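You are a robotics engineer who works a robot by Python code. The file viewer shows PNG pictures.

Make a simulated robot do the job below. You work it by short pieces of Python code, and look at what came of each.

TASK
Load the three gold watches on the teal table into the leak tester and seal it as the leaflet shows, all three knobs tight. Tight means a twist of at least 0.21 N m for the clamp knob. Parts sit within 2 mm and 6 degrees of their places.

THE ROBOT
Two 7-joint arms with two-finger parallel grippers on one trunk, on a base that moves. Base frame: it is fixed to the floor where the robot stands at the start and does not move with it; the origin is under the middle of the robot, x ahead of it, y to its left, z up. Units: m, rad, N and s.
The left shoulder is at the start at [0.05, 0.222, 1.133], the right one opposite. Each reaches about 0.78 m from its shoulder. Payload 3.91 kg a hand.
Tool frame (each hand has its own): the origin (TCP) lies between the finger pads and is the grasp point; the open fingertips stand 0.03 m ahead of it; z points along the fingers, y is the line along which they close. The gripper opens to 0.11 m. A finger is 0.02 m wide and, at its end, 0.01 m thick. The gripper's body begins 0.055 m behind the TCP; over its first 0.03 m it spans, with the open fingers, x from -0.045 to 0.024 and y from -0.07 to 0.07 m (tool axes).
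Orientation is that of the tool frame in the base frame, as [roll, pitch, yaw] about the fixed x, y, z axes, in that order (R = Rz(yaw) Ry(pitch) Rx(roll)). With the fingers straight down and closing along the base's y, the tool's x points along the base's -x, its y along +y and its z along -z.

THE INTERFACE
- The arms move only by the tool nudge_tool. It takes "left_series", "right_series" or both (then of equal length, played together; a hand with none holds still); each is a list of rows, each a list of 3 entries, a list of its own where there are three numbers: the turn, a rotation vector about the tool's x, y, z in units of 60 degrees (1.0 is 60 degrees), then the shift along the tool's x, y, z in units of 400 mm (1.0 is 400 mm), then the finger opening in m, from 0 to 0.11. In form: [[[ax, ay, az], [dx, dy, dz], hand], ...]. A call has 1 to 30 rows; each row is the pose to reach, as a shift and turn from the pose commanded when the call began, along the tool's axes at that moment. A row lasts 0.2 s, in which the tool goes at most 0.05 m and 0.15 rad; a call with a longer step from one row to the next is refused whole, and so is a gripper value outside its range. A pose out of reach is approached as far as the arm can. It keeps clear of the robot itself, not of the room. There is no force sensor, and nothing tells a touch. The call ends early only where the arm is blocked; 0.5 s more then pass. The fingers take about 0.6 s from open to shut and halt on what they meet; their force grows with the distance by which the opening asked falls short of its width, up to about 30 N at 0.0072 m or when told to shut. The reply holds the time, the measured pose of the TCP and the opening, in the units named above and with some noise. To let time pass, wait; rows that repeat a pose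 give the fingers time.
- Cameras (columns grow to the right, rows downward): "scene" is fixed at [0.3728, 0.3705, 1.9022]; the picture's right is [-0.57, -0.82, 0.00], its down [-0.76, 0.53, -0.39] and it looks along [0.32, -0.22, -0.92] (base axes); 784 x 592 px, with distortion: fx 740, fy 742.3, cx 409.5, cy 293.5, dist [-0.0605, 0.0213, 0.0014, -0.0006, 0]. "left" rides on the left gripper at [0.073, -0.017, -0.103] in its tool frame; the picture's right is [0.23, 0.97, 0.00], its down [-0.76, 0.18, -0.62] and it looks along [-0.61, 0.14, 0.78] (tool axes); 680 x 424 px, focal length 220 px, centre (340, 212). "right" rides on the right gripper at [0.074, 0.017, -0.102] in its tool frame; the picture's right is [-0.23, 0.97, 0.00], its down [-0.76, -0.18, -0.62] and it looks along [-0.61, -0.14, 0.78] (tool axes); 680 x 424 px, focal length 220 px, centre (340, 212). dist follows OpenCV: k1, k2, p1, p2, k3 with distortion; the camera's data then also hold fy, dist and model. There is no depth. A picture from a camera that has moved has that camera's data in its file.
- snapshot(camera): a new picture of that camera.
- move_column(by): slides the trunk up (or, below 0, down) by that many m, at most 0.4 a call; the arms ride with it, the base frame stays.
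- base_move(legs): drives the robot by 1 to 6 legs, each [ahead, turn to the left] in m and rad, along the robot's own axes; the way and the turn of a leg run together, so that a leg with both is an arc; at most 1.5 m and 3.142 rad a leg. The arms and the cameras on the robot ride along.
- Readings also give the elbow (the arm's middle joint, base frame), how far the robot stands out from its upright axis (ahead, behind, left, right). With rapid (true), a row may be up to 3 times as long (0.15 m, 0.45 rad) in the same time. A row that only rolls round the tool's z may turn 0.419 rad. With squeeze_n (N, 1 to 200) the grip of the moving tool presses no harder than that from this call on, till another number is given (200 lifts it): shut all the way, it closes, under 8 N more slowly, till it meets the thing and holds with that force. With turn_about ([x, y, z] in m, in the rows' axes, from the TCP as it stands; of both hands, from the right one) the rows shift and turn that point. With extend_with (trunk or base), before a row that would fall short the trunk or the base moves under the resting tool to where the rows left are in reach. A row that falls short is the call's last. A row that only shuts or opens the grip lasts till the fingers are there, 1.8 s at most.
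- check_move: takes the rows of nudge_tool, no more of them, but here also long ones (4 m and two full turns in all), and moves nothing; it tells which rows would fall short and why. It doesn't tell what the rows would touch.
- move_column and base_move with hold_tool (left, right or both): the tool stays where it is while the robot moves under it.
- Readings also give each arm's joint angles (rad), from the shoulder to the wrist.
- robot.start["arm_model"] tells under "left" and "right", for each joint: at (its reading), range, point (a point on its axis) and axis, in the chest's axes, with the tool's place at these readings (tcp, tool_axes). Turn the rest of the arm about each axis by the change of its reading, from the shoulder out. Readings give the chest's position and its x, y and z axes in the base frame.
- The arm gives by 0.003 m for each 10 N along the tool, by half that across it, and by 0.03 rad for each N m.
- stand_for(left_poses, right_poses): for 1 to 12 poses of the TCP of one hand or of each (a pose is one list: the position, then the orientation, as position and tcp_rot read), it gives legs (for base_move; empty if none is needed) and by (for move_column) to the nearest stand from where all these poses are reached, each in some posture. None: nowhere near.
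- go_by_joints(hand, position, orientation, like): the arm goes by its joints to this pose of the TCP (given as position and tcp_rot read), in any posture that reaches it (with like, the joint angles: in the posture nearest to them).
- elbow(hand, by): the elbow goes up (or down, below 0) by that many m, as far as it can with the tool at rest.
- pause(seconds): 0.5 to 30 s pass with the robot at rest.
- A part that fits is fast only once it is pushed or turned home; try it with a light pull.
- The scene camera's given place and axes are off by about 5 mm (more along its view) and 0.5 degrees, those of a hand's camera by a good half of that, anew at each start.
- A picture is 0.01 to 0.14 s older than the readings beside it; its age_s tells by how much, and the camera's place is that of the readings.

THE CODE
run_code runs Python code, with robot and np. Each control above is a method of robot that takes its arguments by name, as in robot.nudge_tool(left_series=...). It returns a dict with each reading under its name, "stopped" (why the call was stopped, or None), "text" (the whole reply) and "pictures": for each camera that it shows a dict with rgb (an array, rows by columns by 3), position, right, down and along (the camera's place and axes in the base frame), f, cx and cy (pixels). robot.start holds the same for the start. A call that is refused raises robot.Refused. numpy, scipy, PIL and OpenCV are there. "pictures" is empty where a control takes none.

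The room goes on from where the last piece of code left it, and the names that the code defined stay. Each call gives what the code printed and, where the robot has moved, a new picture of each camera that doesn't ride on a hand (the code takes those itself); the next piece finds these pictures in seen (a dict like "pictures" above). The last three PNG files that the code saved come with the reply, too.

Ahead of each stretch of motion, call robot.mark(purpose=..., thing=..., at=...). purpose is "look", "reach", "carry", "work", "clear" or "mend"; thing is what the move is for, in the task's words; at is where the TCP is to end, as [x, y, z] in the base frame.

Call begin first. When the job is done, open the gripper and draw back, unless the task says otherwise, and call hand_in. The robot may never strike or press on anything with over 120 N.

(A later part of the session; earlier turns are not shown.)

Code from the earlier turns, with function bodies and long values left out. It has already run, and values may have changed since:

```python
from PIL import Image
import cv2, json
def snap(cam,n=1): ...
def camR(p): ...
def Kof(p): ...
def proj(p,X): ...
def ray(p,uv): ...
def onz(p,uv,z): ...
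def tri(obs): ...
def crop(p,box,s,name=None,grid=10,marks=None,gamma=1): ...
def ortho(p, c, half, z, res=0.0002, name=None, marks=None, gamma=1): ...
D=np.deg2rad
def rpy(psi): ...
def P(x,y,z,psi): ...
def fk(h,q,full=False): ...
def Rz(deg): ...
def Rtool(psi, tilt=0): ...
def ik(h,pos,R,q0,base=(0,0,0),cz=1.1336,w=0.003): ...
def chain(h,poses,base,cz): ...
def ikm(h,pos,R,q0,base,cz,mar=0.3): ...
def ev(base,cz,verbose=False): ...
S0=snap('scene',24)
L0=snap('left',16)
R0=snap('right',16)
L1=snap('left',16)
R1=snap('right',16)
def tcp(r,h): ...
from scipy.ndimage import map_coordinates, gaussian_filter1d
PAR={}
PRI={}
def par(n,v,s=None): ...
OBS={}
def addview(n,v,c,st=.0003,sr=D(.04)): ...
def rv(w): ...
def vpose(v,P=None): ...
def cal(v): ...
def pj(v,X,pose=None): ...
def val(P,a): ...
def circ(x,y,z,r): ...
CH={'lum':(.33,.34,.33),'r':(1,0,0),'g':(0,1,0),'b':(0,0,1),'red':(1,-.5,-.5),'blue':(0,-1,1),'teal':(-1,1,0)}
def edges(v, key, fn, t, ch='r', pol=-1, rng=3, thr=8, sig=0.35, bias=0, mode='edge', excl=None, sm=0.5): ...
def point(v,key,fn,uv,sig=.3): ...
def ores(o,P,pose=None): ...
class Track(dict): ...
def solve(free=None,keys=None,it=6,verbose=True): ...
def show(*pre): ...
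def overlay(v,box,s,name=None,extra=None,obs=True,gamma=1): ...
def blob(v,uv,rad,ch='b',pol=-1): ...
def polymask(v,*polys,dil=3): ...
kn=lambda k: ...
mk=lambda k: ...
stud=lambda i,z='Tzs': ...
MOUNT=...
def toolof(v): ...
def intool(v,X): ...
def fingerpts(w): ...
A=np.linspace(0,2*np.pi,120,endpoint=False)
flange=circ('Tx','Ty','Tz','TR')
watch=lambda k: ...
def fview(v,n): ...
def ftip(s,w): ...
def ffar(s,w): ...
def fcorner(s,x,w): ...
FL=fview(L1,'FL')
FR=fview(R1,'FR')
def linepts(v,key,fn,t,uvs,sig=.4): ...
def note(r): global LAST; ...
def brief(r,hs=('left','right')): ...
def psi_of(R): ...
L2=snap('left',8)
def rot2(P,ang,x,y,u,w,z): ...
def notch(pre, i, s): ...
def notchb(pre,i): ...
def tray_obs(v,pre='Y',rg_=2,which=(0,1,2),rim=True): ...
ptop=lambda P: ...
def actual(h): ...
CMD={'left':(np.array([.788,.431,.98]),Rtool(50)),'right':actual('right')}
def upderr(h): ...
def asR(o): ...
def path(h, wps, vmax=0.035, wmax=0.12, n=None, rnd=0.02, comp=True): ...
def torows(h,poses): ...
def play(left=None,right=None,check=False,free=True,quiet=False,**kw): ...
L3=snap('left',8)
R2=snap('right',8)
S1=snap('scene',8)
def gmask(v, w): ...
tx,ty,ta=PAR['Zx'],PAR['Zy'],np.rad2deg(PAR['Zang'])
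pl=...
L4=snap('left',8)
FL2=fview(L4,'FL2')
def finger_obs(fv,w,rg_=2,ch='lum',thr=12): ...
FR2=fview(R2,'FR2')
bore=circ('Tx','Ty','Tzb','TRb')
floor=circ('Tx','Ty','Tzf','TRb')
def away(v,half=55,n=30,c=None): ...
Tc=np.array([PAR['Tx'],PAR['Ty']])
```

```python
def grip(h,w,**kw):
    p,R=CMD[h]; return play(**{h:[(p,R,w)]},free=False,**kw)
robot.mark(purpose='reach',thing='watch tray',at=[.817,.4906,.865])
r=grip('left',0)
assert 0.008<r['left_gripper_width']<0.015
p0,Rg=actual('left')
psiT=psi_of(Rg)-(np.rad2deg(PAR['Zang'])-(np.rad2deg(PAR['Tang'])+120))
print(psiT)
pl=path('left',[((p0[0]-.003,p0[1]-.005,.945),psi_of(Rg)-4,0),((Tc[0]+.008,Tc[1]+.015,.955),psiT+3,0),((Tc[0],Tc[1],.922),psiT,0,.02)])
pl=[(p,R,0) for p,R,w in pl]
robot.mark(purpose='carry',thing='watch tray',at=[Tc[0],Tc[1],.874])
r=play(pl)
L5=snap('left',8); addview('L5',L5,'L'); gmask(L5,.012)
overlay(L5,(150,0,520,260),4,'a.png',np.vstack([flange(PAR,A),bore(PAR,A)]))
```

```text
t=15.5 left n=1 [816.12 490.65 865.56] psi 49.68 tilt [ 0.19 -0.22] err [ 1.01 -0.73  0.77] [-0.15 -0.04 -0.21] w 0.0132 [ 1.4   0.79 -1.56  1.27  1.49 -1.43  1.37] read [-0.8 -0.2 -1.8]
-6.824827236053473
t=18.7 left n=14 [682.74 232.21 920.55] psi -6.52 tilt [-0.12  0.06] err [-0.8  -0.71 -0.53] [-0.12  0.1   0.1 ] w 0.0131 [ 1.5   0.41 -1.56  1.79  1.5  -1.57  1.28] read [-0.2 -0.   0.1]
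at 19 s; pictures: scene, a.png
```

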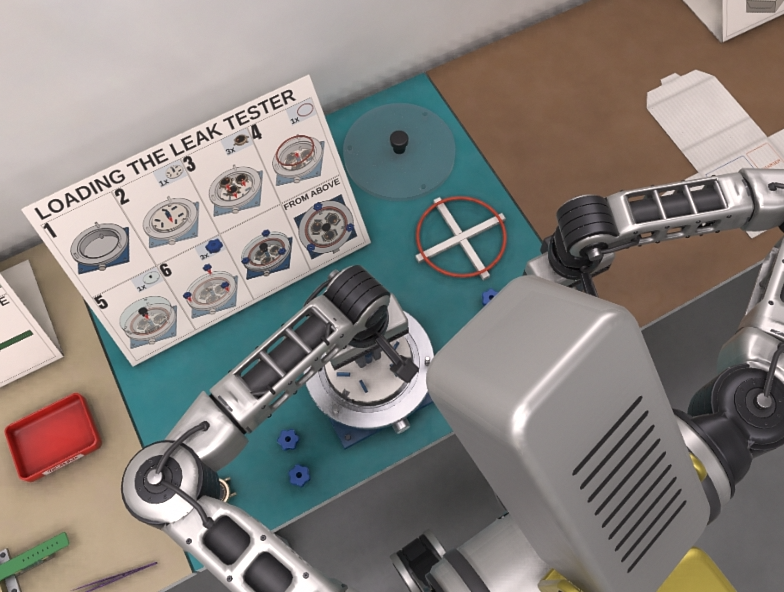

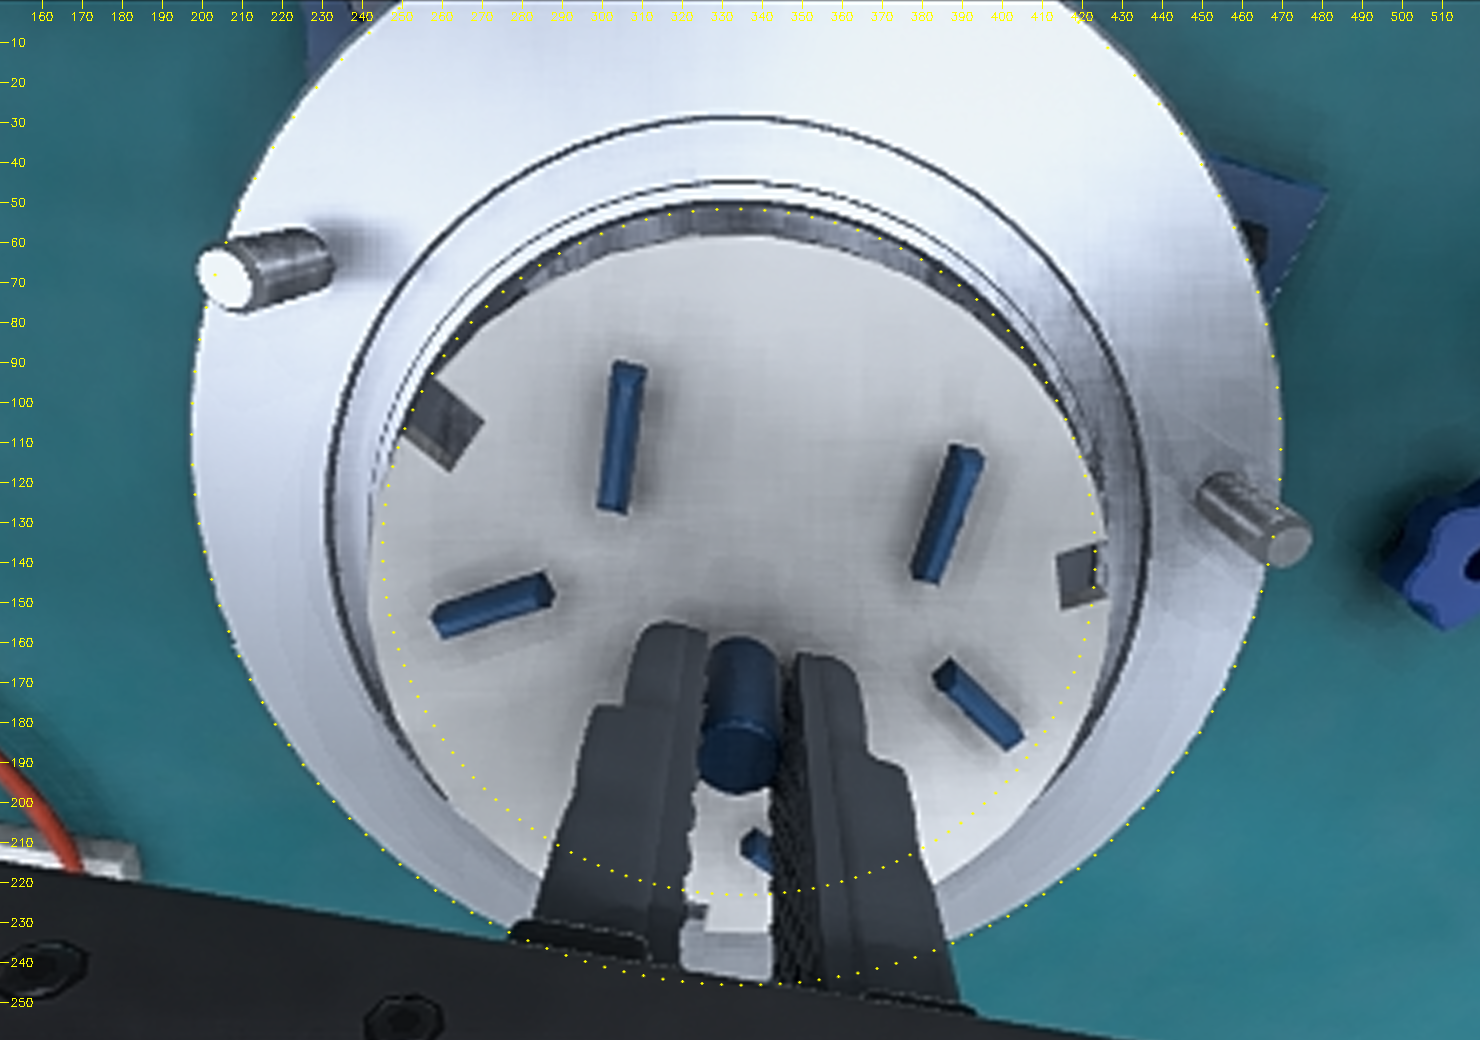

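```python
par('Tsr',.0036)
def studtop(i): return circ(lambda P:stud(i)(P)[0],lambda P:stud(i)(P)[1],'Tzs','Tsr')
point(L5,'stud2',stud(2),(205.6,69.0),.35); point(L5,'stud1',stud(1),(471.4,134.6),.35)
point(R2,'stud2',stud(2),(664.5,108.3),.8)
edges(L5,'fl',flange,A,'r',-1,2,20,bias=1)
par('Tg1',.0745);par('Tg2',.067)
solve(verbose=1)
p5,R5=toolof(L5); p4,R4=toolof(L4)
Xh=R5@(R4.T@(np.array([PAR['Zx'],PAR['Zy'],PAR['Zz']])-p4))+p5
par('Hx',Xh[0]);par('Hy',Xh[1]);par('Hz',Xh[2],.0002);par('Hang',PAR['Zang']+D(psi_of(R5)-psi_of(R4)))
print('predicted',Xh,np.rad2deg(PAR['Hang']))
for rg_ in (2.5,1.5):
    tray_obs(L5,'H',rg_,which=(0,1),rim=False)
    edges(L5,'Hrim',circ('Hx','Hy','Hz','YR'),D(np.linspace(135,215,30)),'r',-1,rg_,15,bias=1)
    solve(free=lambda n:n[0]=='H',keys=lambda k:k[1][0]=='H',verbose=2)
show('H','T','L5','Lt','Lr')
overlay(L5,(190,20,490,170),5,'a.png')
```

```text
R1/stud1:0.32 R1/stud2:0.31 FL/fc-1-1:0.67 FR/fc-11:0.53 FR/fc-1-1:0.52 R1/ptop:0.86 FL2/ft-1:0.62 S0/floor:0.27 R2/floor:0.37 L5/stud2:0.53 L5/stud1:1.23 R2/stud2:2.38
predicted [0.68338458 0.23153516 0.88126496] 114.01987340302993
L5/Hn0-1:0.25 L5/Hn01:0.17 L5/Hnb0:0.22 L5/Hn1-1:0.07 L5/Hn11:0.26 L5/Hnb1:0.20 L5/Hrim:0.10
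L5/Hn0-1:0.28 L5/Hn01:0.10 L5/Hnb0:0.10 L5/Hn1-1:0.13 L5/Hn11:0.21 L5/Hnb1:0.21 L5/Hrim:0.15
Lt0=2.59(0.14) Lr0=-0.12°(0.06) Lt1=1.30(0.28) Lr1=0.42°(0.05) Lt2=5.39(0.30) Lr2=-0.03°(0.04) Tx=684.43(0.23) Ty=232.25(0.16) Tz=864.26(0.40) TR=96.38(0.11) TRb=65.71(0.19) Tang=-6.21°(0.10) TRs=86.31(0.15) Tzs=890.37(0.49) Tzb=863.81(0.50) Tzf=830.12(0.54) L5_t0=0.05(0.18) L5_r0=-0.01°(0.04) L5_t1=0.61(0.20) L5_r1=0.00°(0.04) L5_t2=-0.13(0.19) L5_r2=0.02°(0.04) Tsr=3.60(0.00) Tg1=74.50(0.00) Tg2=67.00(0.00) Hx=684.14(0.04) Hy=232.46(0.07) Hz=881.61(0.14) Hang=114.00°(0.09)
at 19 s; pictures: a.png
```

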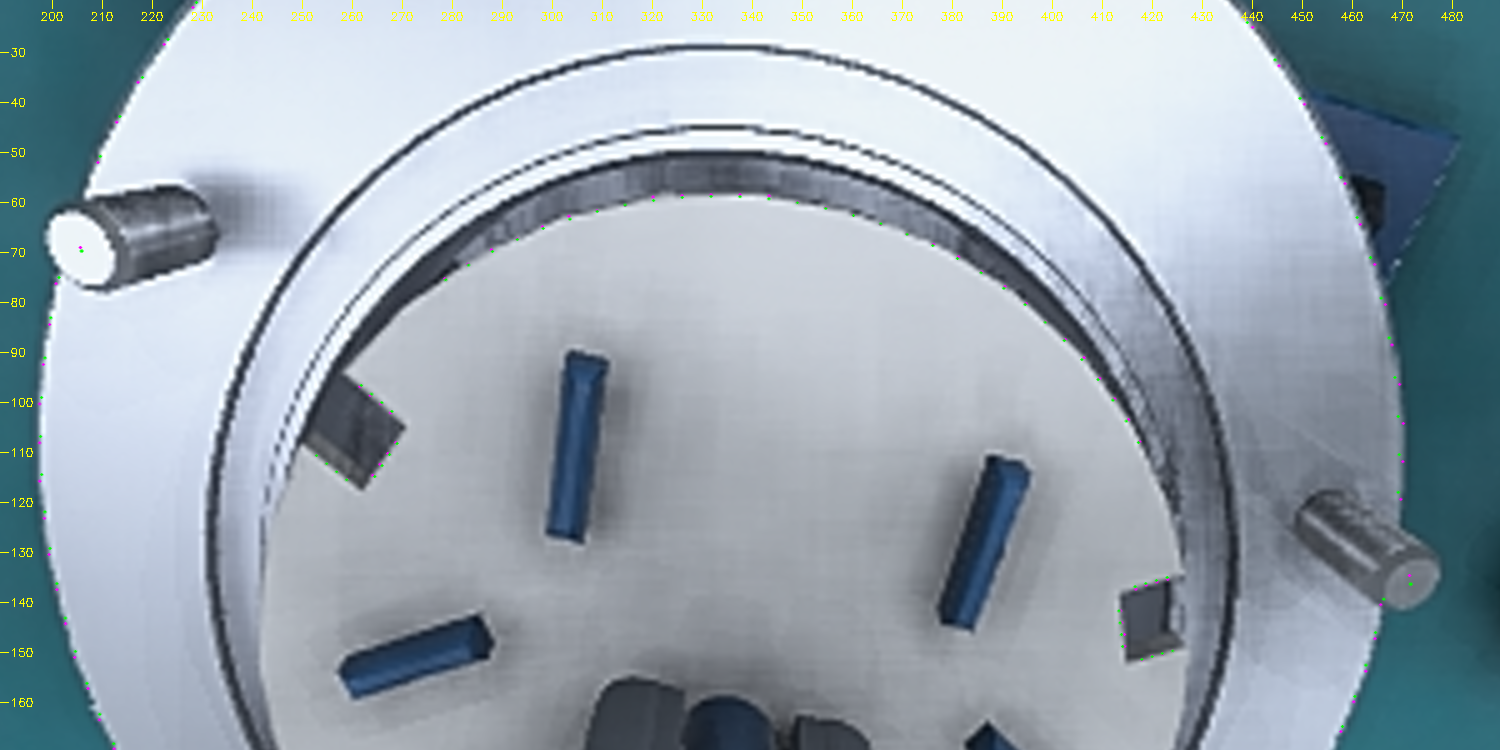

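```python
point(L5,'stud2',stud(2),(205.9,69.6),.35); point(L5,'stud1',stud(1),(471.8,136.2),.35); OBS.pop(('R2','stud2'))
solve(verbose=1); show('H','T','L5','Lt','Lr')
d=np.array([PAR['Tx']-PAR['Hx'],PAR['Ty']-PAR['Hy'],0]); ps=psi_of(R5)+np.rad2deg(PAR['Tang']-PAR['Hang'])+120
tg=p5+d; zt=p5[2]-(PAR['Hz']-(PAR['Tzf']+.0045))
print(d,ps,zt)
pl=path('left',[((tg[0],tg[1],.905),ps,0,.015),((tg[0],tg[1],zt-.0007),ps,0,.008)])
r=play(pl,free=False)
L6=snap('left',8); addview('L6',L6,'L'); gmask(L6,.012)
overlay(L6,(130,0,540,270),3.7,'a.png',np.vstack([flange(PAR,A),bore(PAR,A),floor(PAR,A)]))
```

```text
L1/stud1:0.31 R1/stud1:0.32 R1/stud2:0.29 FL/fc-1-1:0.67 FR/fc-11:0.53 FR/fc-1-1:0.52 R1/ptop:0.87 FL2/ft-1:0.60 S0/floor:0.27 R2/floor:0.36
Lt0=2.56(0.14) Lr0=-0.16°(0.06) Lt1=1.07(0.26) Lr1=0.43°(0.05) Lt2=5.57(0.26) Lr2=-0.04°(0.04) Tx=684.53(0.23) Ty=232.29(0.16) Tz=863.93(0.30) TR=96.39(0.10) TRb=65.70(0.19) Tang=-6.23°(0.09) TRs=86.36(0.16) Tzs=889.92(0.41) Tzb=863.49(0.41) Tzf=829.81(0.46) L5_t0=0.03(0.18) L5_r0=-0.02°(0.04) L5_t1=0.46(0.19) L5_r1=0.01°(0.04) L5_t2=-0.03(0.18) L5_r2=0.01°(0.04) Tsr=3.60(0.00) Tg1=74.50(0.00) Tg2=67.00(0.00) Hx=684.15(0.22) Hy=232.44(0.17) Hz=881.36(0.18) Hang=114.01°(0.11)
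[ 0.00038359 -0.00015604  0.        ] -6.754560436129225 0.873501168560834
t=20.2 left n=7 [685.16 232.28 877.13] psi -6.44 tilt [-0.22  0.04] err [ 1.23 -0.47  3.8 ] [-0.08  0.32  0.42] w 0.0131 [ 1.44  0.4  -1.63  1.76  1.43 -1.48  1.27] read [-1.8  1.  -0.3]
at 20 s; pictures: scene, a.png
```

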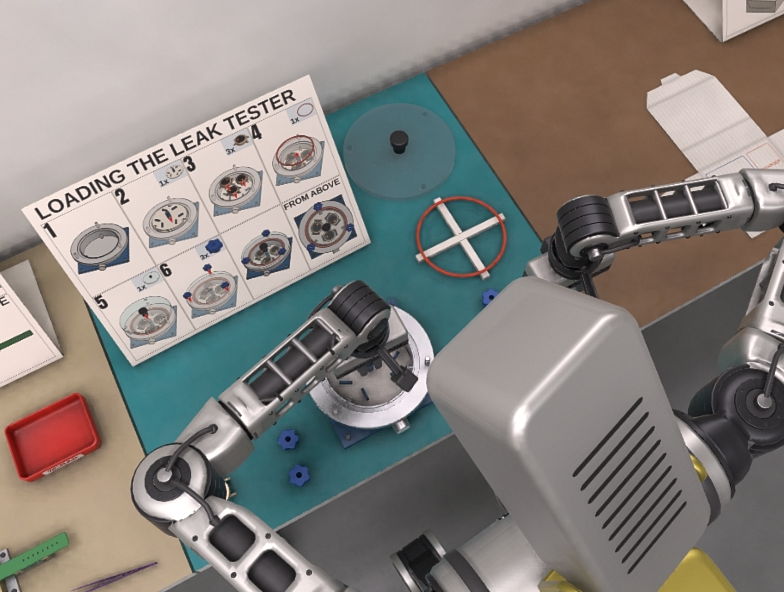

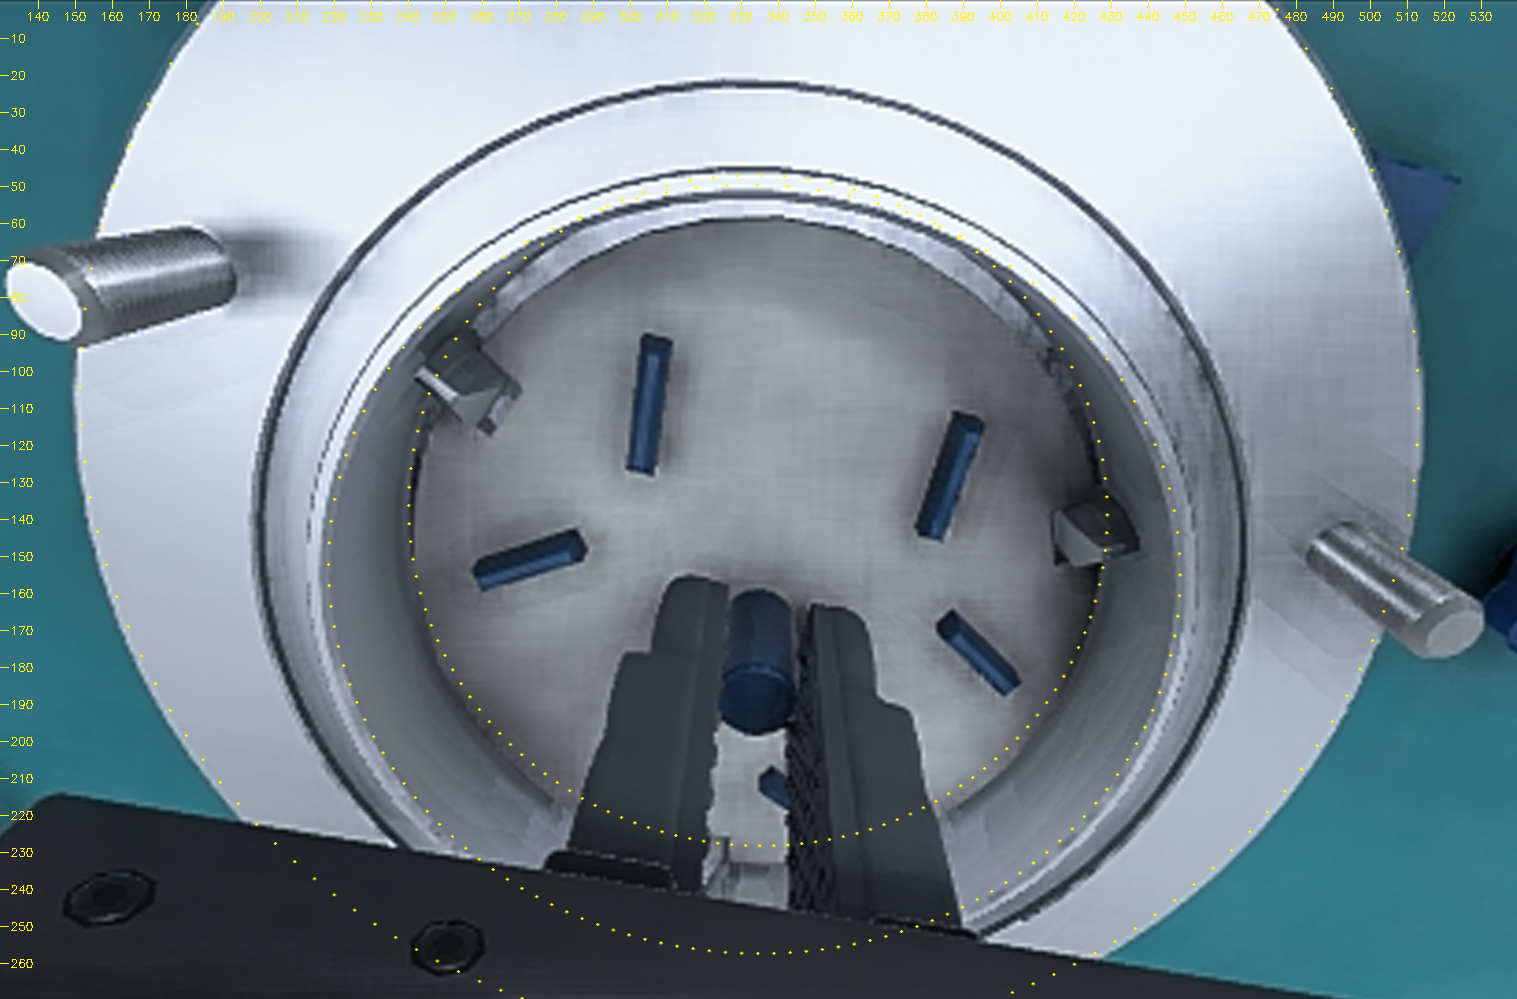

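```python
print(toolof(L6)[0],actual('left')[0])
L6b=snap('left',8); addview('L6b',L6b,'L'); gmask(L6b,.012)
edges(L6b,'fl',flange,A,'r',-1,2.5,20,bias=1)
point(L6b,'stud2',stud(2),(141.6,81.7),.4); point(L6b,'stud1',stud(1),(523.2,169.2),.4)
gro=circ('Tx','Ty','Tz','Tg1')
solve(verbose=1); show('T','L6b','L5')
crop(L6b,(225,70,300,140),14,'a.png',gamma=.7); crop(L6b,(395,105,460,175),14,'b.png',gamma=.6); crop(L6b,(290,200,380,260),14,'c.png',gamma=.7)
```

```text
[0.68515639 0.2322845  0.87712617] [0.68515639 0.2322845  0.87712617]
S0/stud1:0.36 L1/stud1:0.35 R1/stud1:0.41 R1/stud2:0.43 FL/fc-1-1:0.62 FR/fc-11:0.55 FR/fc-1-1:0.55 R1/ptop:0.84 FL2/ft-1:0.59 S0/floor:0.27 R2/floor:0.38 L5/stud2:0.51 L6b/stud1:0.66
Tx=684.67(0.21) Ty=232.30(0.14) Tz=864.07(0.29) TR=96.34(0.10) TRb=65.61(0.19) Tang=-6.05°(0.08) TRs=86.42(0.14) Tzs=889.99(0.35) Tzb=863.70(0.40) Tzf=830.05(0.45) L5_t0=0.00(0.18) L5_r0=-0.03°(0.04) L5_t1=0.70(0.18) L5_r1=0.02°(0.04) L5_t2=-0.19(0.16) L5_r2=-0.01°(0.04) Tsr=3.60(0.00) Tg1=74.50(0.00) Tg2=67.00(0.00) L6b_t0=0.05(0.17) L6b_r0=0.04°(0.04) L6b_t1=-0.97(0.18) L6b_r1=-0.00°(0.04) L6b_t2=0.37(0.16) L6b_r2=0.03°(0.04)
at 20 s; pictures: a.png, b.png, c.png
```

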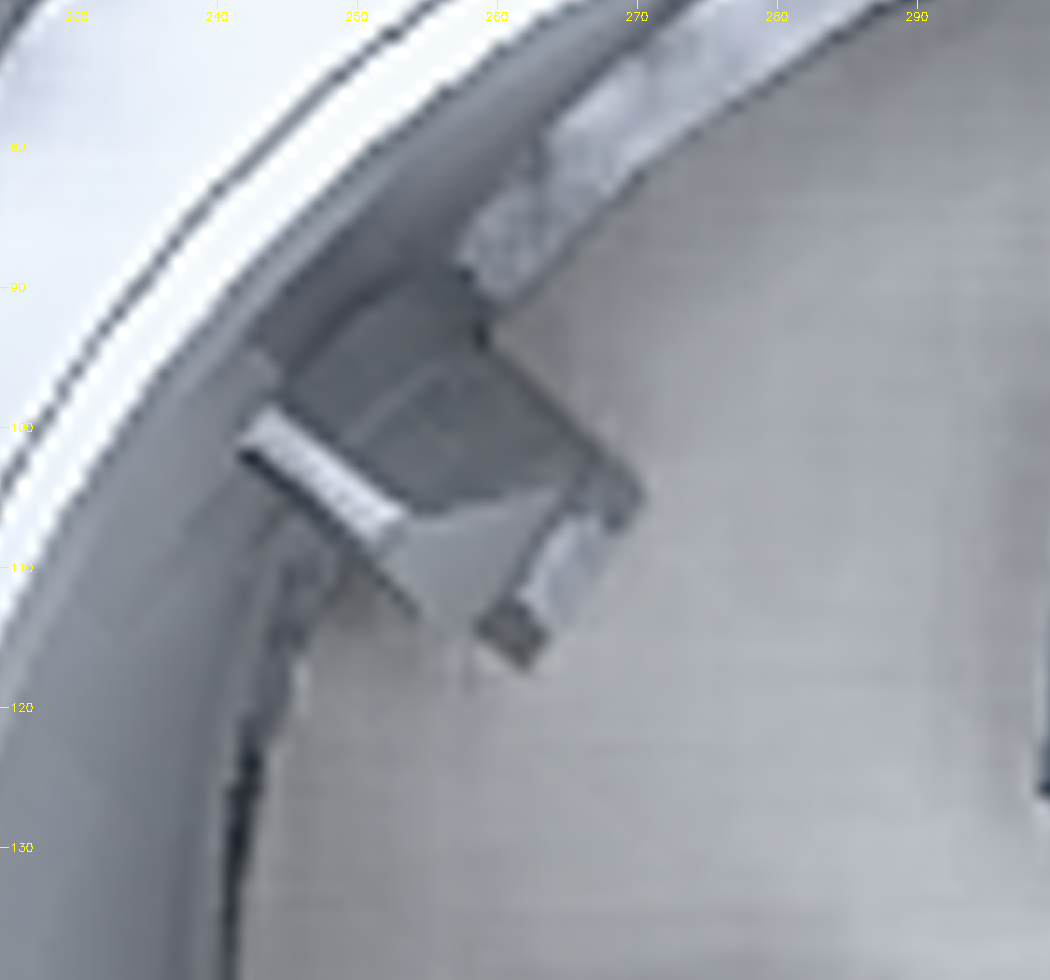

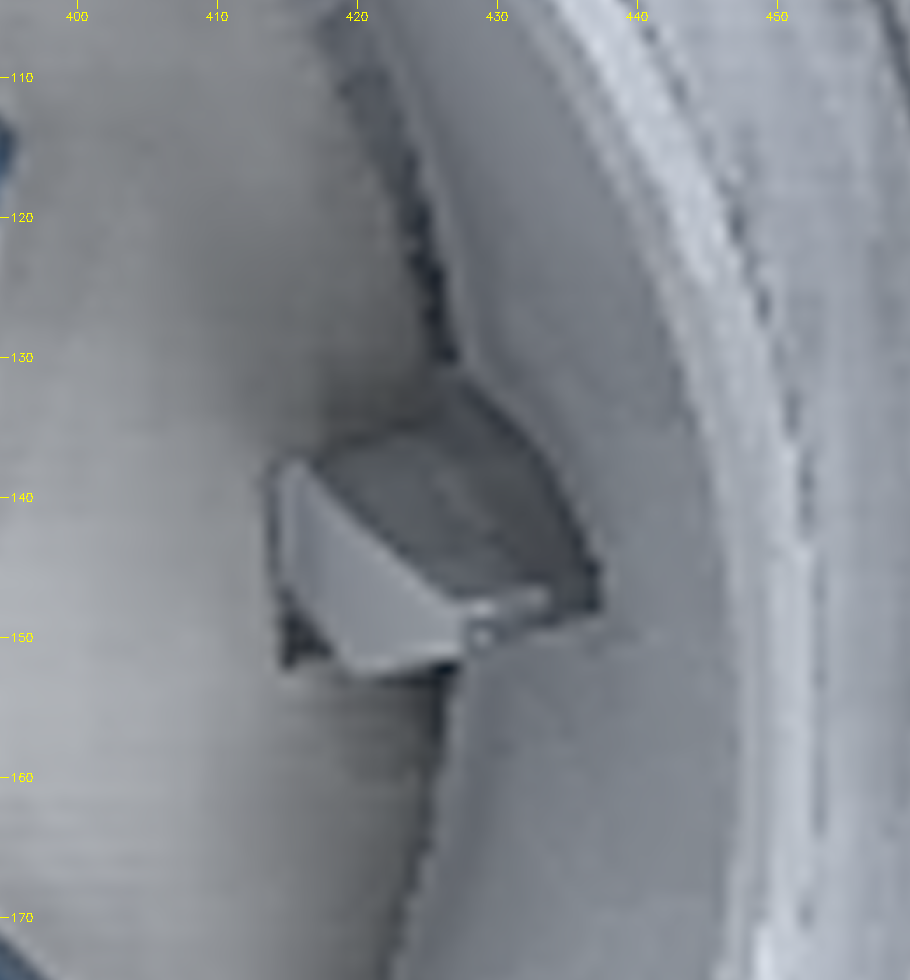

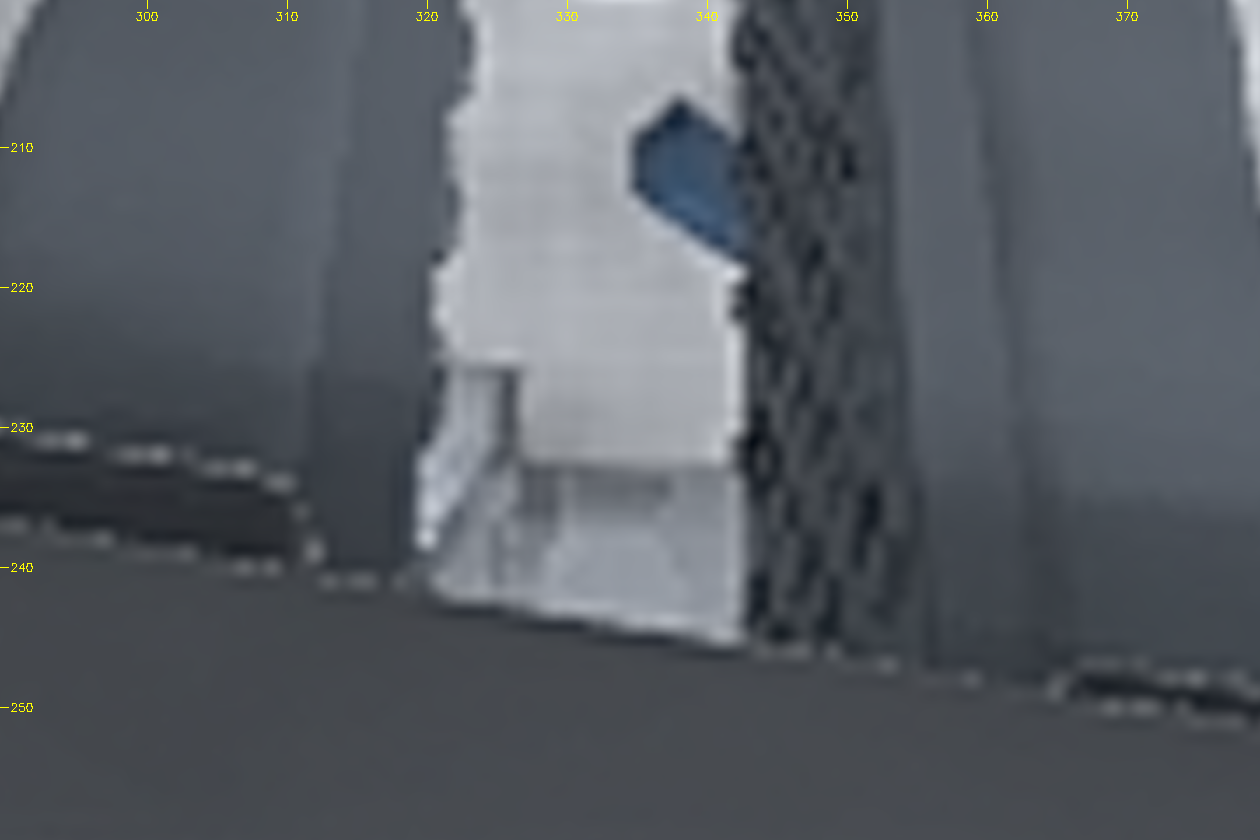

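```python
for n in list(PRI):
    if '_t' in n: PRI[n]=(0,.0007)
    if '_r' in n: PRI[n]=(0,D(.1))
_av=addview
def addview(n,v,c): _av(n,v,c,.0007,D(.1))
par('Kr',.0575);par('Khw',.004);par('Kz',.849);par('Kf',.831)
kp=lambda i,s,z:(lambda P:rot2(P,lambda P:P['Tang']+i*2*np.pi/3,'Tx','Ty',np.array([P['Kr']]),np.array([s*P['Khw']]),P[z])[0])
point(L6b,'ka2',kp(2,0,'Kz'),(253,107.3),.5); point(L6b,'ka1',kp(1,0,'Kz'),(427.5,149.3),.5); point(R2,'ka0',kp(0,0,'Kz'),(638.3,184.7),.7); point(L1,'ka2',kp(2,0,'Kz'),(170.2,80.2),.5)
point(R2,'kb0-',kp(0,-1,'Kf'),(617.9,174.6),.7); point(R2,'kb0+',kp(0,1,'Kf'),(626.6,172.9),.7); point(L1,'kb2+',kp(2,1,'Kf'),(182,78.7),.5); point(L1,'kb2-',kp(2,-1,'Kf'),(177.4,75.3),.5)
point(L6b,'kb2+',kp(2,1,'Kf'),(261.8,111.8),.5)
# table top: front edge and the seams to the next tables
par('Ex',.535);par('Eang',D(-6.3));par('Ez',.822)
fe=lambda P,t: rot2(P,'Eang','Ex',.232,np.zeros(len(t)),t,P['Ez'])
CH['teal']=(-1,.5,.5)
for rg_ in (4,1.5):
    for v,t in ((S0,np.linspace(-.3,.33,30)),(R1,np.linspace(-.3,.3,30)),(L1,np.linspace(.03,.33,20)),(R2,np.linspace(-.32,-.24,10)),(L2,np.linspace(.2,.33,10)),(L0,np.linspace(-.1,.2,20)),(R0,np.linspace(.05,.33,20))):
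        edges(v,'fe',fe,t,'teal',1,rg_,4,sig=.6)
    solve(verbose=rg_<2)
show('T','K','E','Y','Z','H','w','k','O','L4','L5','L6b')
def vtool(v):
    # tool pose of this view, corrected by what the picture shows
    n=v['name']; t=np.array([PAR[f'{n}_t{i}'] for i in range(3)]); w=np.array([PAR[f'{n}_r{i}'] for i in range(3)])
    c=v['cam']; tc=np.array([PAR[f'{c}t{i}'] for i in range(3)]); wc=np.array([PAR[f'{c}r{i}'] for i in range(3)])
    p,Rc=vpose(v); tm,M=MOUNT[c]; R=Rc@(M@rv(wc)).T
    return p-R@(tm+M@tc),R
for v in (L2,L3,L4,L5,L6b,R2): p,R=vtool(v); print(v['name'],(p*1000).round(2),round(psi_of(R),2),np.rad2deg(R[:2,2]).round(2))
print(CMD['left'][0],psi_of(CMD['left'][1]))
```

```text
S0/stud1:0.36 L1/stud1:0.35 R1/stud1:0.45 R1/stud2:0.39 FL/fc-1-1:0.62 FR/fc-11:0.53 FR/fc-1-1:0.57 R1/ptop:0.89 FL2/ft-1:0.59 S0/floor:0.25 R2/floor:0.28 L6b/stud1:0.42 L6b/ka2:2.05 L6b/ka1:0.76 R2/ka0:0.43 L1/ka2:1.06 R2/kb0-:1.61 R2/kb0+:1.72 L1/kb2+:3.73 L1/kb2-:2.28 L6b/kb2+:3.49
kAx=609.95(0.36) kAy=403.62(0.37) kBx=663.27(0.39) kBy=389.78(0.36) kCx=671.56(0.46) kCy=11.89(0.46) kz=836.67(0.47) Tx=684.71(0.34) Ty=232.25(0.27) Tz=863.88(0.33) TR=96.40(0.14) TRb=65.78(0.21) Tang=-6.09°(0.10) TRs=86.46(0.17) Tzs=889.85(0.38) Yx=792.84(0.42) Yy=431.55(0.38) Yz=825.09(0.39) YR=62.58(0.13) Ox=788.61(0.60) Oy=-16.36(0.58) Oz=830.15(0.69) OR=71.38(0.15) w1x=657.73(0.39) w1y=517.19(0.44) w2x=598.64(0.40) w2y=36.83(0.38) w3x=599.25(0.45) w3y=-41.93(0.46) wz=833.95(0.39) wR=21.46(0.08) Yang=173.73°(0.10) Ynw=5.08(0.07) Ynr=54.29(0.13) Ypz=852.40(0.54) YpR=6.50(0.00) Zx=817.45(0.44) Zy=490.82(0.43) Zang=170.25°(0.13) Zz=826.35(0.27) L4_t0=0.08(0.43) L4_r0=-0.03°(0.08) L4_t1=0.09(0.39) L4_r1=0.01°(0.09) L4_t2=-0.38(0.41) L4_r2=0.00°(0.09) Tzb=863.26(0.44) Tzf=829.57(0.49) L5_t0=-0.15(0.36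) L5_r0=-0.02°(0.08) L5_t1=0.73(0.34) L5_r1=0.05°(0.08) L5_t2=-0.14(0.30) L5_r2=-0.01°(0.08) Tsr=3.60(0.00) Tg1=74.50(0.00) Tg2=67.00(0.00) Hx=684.33(0.33) Hy=232.38(0.29) Hz=881.35(0.19) Hang=114.07°(0.13) L6b_t0=0.02(0.33) L6b_r0=0.09°(0.08) L6b_t1=-1.02(0.33) L6b_r1=-0.05°(0.08) L6b_t2=0.50(0.30) L6b_r2=0.16°(0.08) Kr=58.56(0.19) Khw=3.91(0.32) Kz=847.96(0.53) Kf=829.55(0.62) Ex=543.60(0.46) Eang=-6.28°(0.08) Ez=818.71(1.06)
L2 [789.59 430.2  981.15] 50.27 [-0.01 -0.17]
L3 [792.6  430.86 864.33] 53.23 [-0.11  0.23]
L4 [816.03 490.64 866.09] 49.69 [ 0.18 -0.22]
L5 [683.27 232.23 921.15] -6.47 [-0.1   0.09]
L6b [684.51 232.15 875.99] -6.6 [-0.31  0.1 ]
R2 [599.02 -40.96 938.19] -7.69 [-0.19 -0.26]
[0.68392579 0.23275947 0.87332736] -6.855355661981819
at 20 s; pictures: none, as the robot has not moved
```

```python
for k in [k for k in OBS if k[1][:2] in('kb','ka')]: OBS.pop(k)
PRI['Zz']=(.8251,.0002); PRI.pop('Hz')
solve(verbose=0); show('T','Y','Z','w','k','O','E')
a=np.hstack([crop(L3,(490,140,600,260),7,gamma=.7),crop(L4,(570,20,680,140),7,gamma=.7)]); Image.fromarray(a).save('a.png')
a=np.hstack([crop(L1,(0,0,80,80),9,gamma=.7),crop(R1,(530,25,610,105),9,gamma=.7)]); Image.fromarray(a).save('b.png')
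a=np.hstack([ortho(cal(R2),(PAR['w3x'],PAR['w3y']),.035,.828,res=.0001),ortho(cal(R2),(PAR['w2x'],PAR['w2y']),.035,.828,res=.0001)]); Image.fromarray(a).save('c.png')
```

```text
kAx=609.86(0.37) kAy=403.67(0.37) kBx=663.16(0.39) kBy=389.82(0.37) kCx=671.36(0.47) kCy=11.99(0.46) kz=836.55(0.62) Tx=684.61(0.34) Ty=232.33(0.27) Tz=863.85(0.53) TR=96.35(0.14) TRb=65.68(0.21) Tang=-6.08°(0.10) TRs=86.44(0.17) Tzs=889.80(0.57) Yx=792.75(0.43) Yy=431.59(0.39) Yz=824.87(0.58) YR=62.56(0.14) Ox=788.34(0.61) Oy=-16.21(0.59) Oz=830.06(0.82) OR=71.35(0.16) w1x=657.66(0.40) w1y=517.24(0.45) w2x=598.52(0.40) w2y=36.94(0.38) w3x=599.14(0.45) w3y=-41.83(0.47) wz=833.81(0.56) wR=21.46(0.08) Yang=173.72°(0.10) Ynw=5.10(0.07) Ynr=54.27(0.14) Ypz=851.51(0.53) YpR=6.50(0.00) Zx=817.69(0.44) Zy=490.97(0.44) Zang=170.25°(0.13) Zz=825.14(0.19) Tzb=863.30(0.62) Tzf=829.62(0.66) Tsr=3.60(0.00) Tg1=74.50(0.00) Tg2=67.00(0.00) Ex=543.50(0.46) Eang=-6.29°(0.08) Ez=818.60(1.12)
at 20 s; pictures: a.png, b.png, c.png
```

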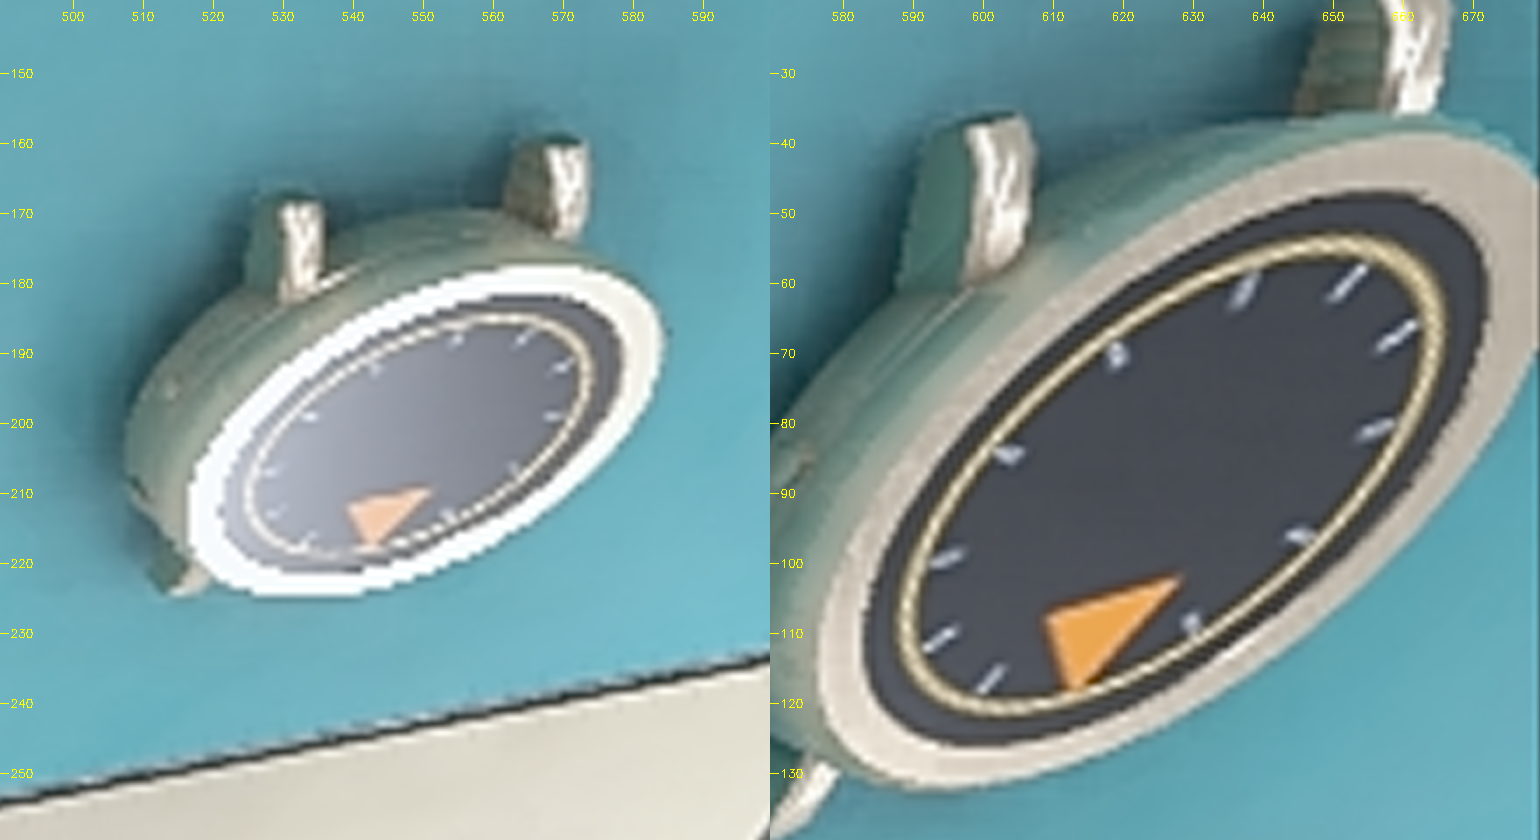

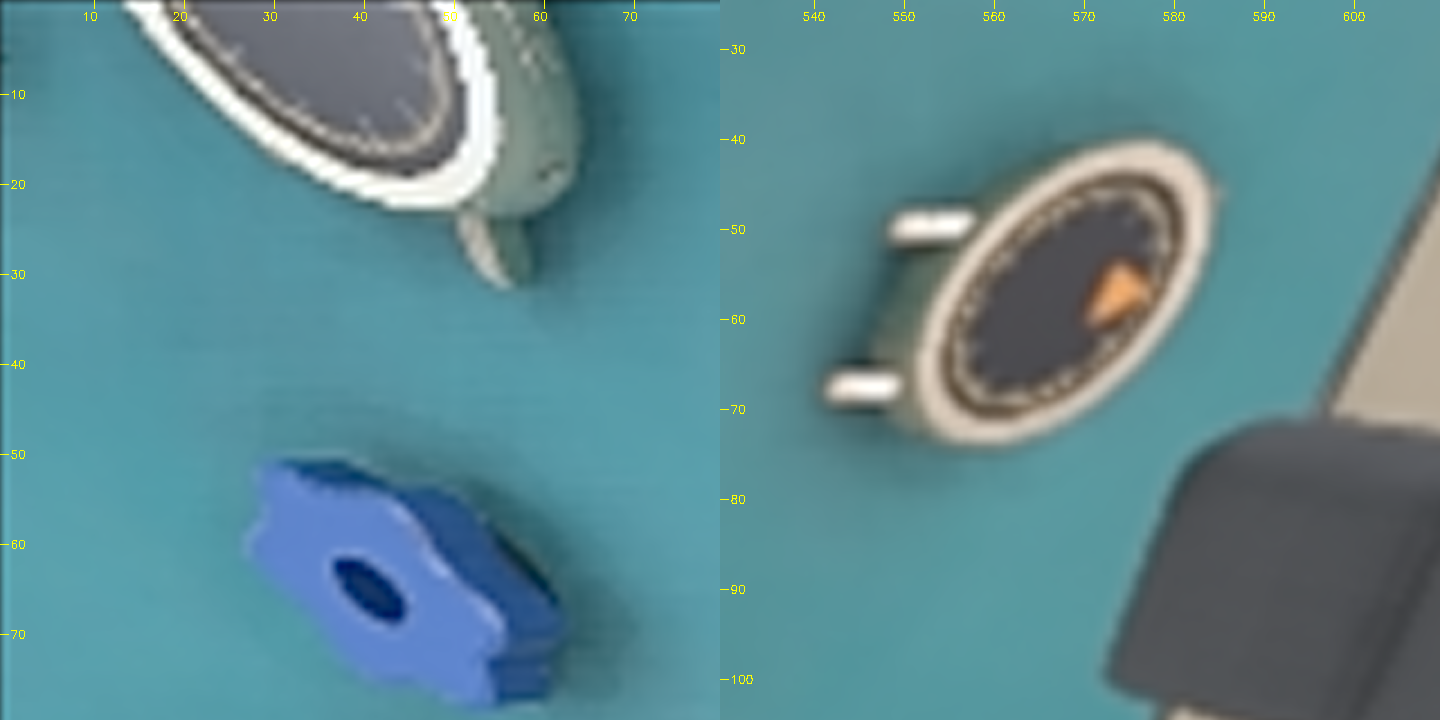

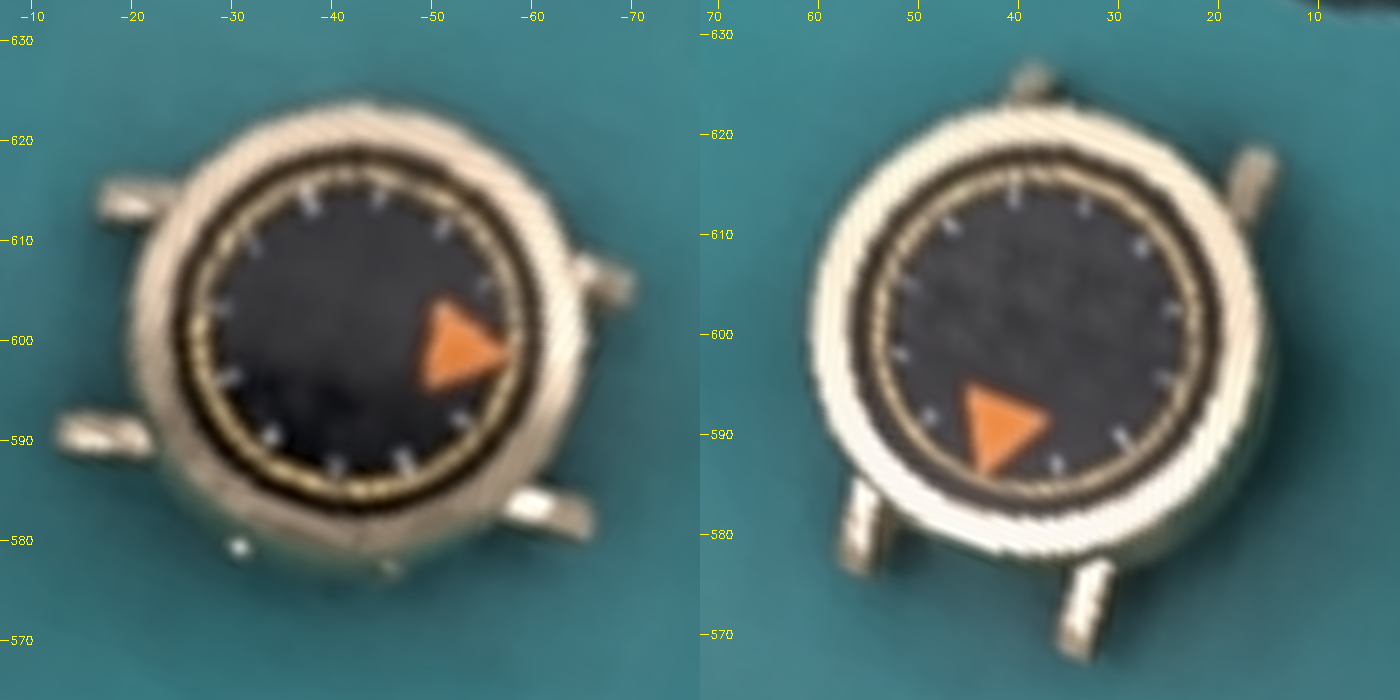

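```python
gmask(L3,.032)
for v in (L3,L4): edges(v,'w1',watch('1'),A[::2],'r',-1,2.5,12,bias=1)
point(L3,'m1',mk('1'),blob(L3,(544.3,213),6,'or',1),.4); point(L4,'m1',mk('1'),blob(L4,(617,109.7),11,'or',1),.6)
solve(verbose=0); show('w','m','L3','L4')
w1=np.array([PAR['w1x'],PAR['w1y']])
def wl(X,c=w1,a=None):
    a=D(83) if a is None else a; d=X[:2]-c; return np.round([1000*(d@[np.cos(a),np.sin(a)]),1000*(d@[-np.sin(a),np.cos(a)]),1000*(X[2]-.82)],2)
cL2,cL3,cL4,cR1,cL1,cS0=[cal(v) for v in (L2,L3,L4,R1,L1,S0)]
for nm,o in dict(rootA=[(cL3,(532.5,182)),(cL4,(601.5,59.5)),(cL2,(461.3,124.3)),(cR1,(549.5,67.5))],tipA=[(cL3,(532.7,168.5)),(cL4,(602,36.8)),(cL2,(460.7,114.7)),(cR1,(541.3,67.5))],
   tipB=[(cL3,(570.3,160.3)),(cL2,(483.5,107.8)),(cR1,(548.7,49.8))],rootB=[(cL3,(570.5,174)),(cL2,(485,117.3)),(cR1,(557.7,49.3))]).items():
    X,r_=tri(o); print(nm,wl(X),r_)
# profile of lug A's outer side, on its own plane
def onplane(p,uv,X0,n): d=ray(p,uv)[0]; return p['position']+d*((X0-p['position'])@n)/(d@n)
a=D(83); e1=np.array([np.cos(a),np.sin(a),0]); e2=np.array([-np.sin(a),np.cos(a),0])
def sideview(v,X0,ex,half=(.035,.012),res=.00005,gamma=.7):
    gx=np.arange(-half[0],half[0],res); gz=np.arange(half[1],-half[1],-res); xx,zz=np.meshgrid(gx,gz)
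    X=X0+xx.reshape(-1,1)*ex+zz.reshape(-1,1)*np.array([0,0,1.]); uv=pj(v,X).astype(np.float32)
    o=cv2.remap(v['rgbf'].astype(np.float32),uv[:,0].reshape(xx.shape),uv[:,1].reshape(xx.shape),cv2.INTER_CUBIC); o=(255*(np.clip(o,0,255)/255)**gamma).astype(np.uint8).copy()
    for z in np.arange(np.ceil((X0[2]-half[1])*500)/500,X0[2]+half[1],.002):
        V=int((X0[2]+half[1]-z)/res); cv2.line(o,(0,V),(12,V),(255,255,0),1); cv2.putText(o,'%d'%round(z*1000),(14,V+4),0,.4,(255,255,0),1)
        for U in range(0,o.shape[1],100): cv2.circle(o,(U,V),1,(255,255,0),-1)
    for x in np.arange(-half[0],half[0],.005): cv2.putText(o,'%d'%round(x*1000),(int((x+half[0])/res)-6,12),0,.4,(255,255,0),1)
    return o
X0=np.r_[w1,.828]-e2*.0135
Image.fromarray(np.vstack([sideview(L4,X0,e1),sideview(L3,X0,e1)])).save('a.png')
```

```text
m1x=659.14(0.41) m1y=527.30(0.47) m2x=588.89(0.51) m2y=40.56(0.47) m3x=597.52(0.58) m3y=-51.98(0.59) mz=833.64(0.39) w1x=657.63(0.37) w1y=517.24(0.41) w2x=598.53(0.40) w2y=36.97(0.37) w3x=599.16(0.45) w3y=-41.73(0.44) wz=833.94(0.30) wR=21.37(0.06) L3_t0=0.28(0.45) L3_r0=-0.01°(0.09) L3_t1=0.38(0.37) L3_r1=-0.01°(0.09) L3_t2=-0.17(0.47) L3_r2=0.05°(0.07) L4_t0=-0.30(0.41) L4_r0=-0.03°(0.08) L4_t1=-0.29(0.37) L4_r1=0.04°(0.08) L4_t2=0.69(0.35) L4_r2=0.01°(0.06)
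rootA [-18.34 -11.64   8.42] [array([-0.33,  0.57]), array([ 0.19, -0.58]), array([0.29, 0.22]), array([-0.39,  0.04])]
tipA [-27.63 -10.82   4.13] [array([-0.21, -0.27]), array([ 0.31, -0.6 ]), array([-0.07,  0.18]), array([ 0.22, -0.07])]
tipB [-26.92  12.86   4.07] [array([-0.11, -0.14]), array([0.12, 0.05]), array([-0.01,  0.05])]
rootB [-17.79  12.58   8.78] [array([0.23, 0.86]), array([0.12, 0.22]), array([-0.76,  0.09])]
at 20 s; pictures: a.png
```

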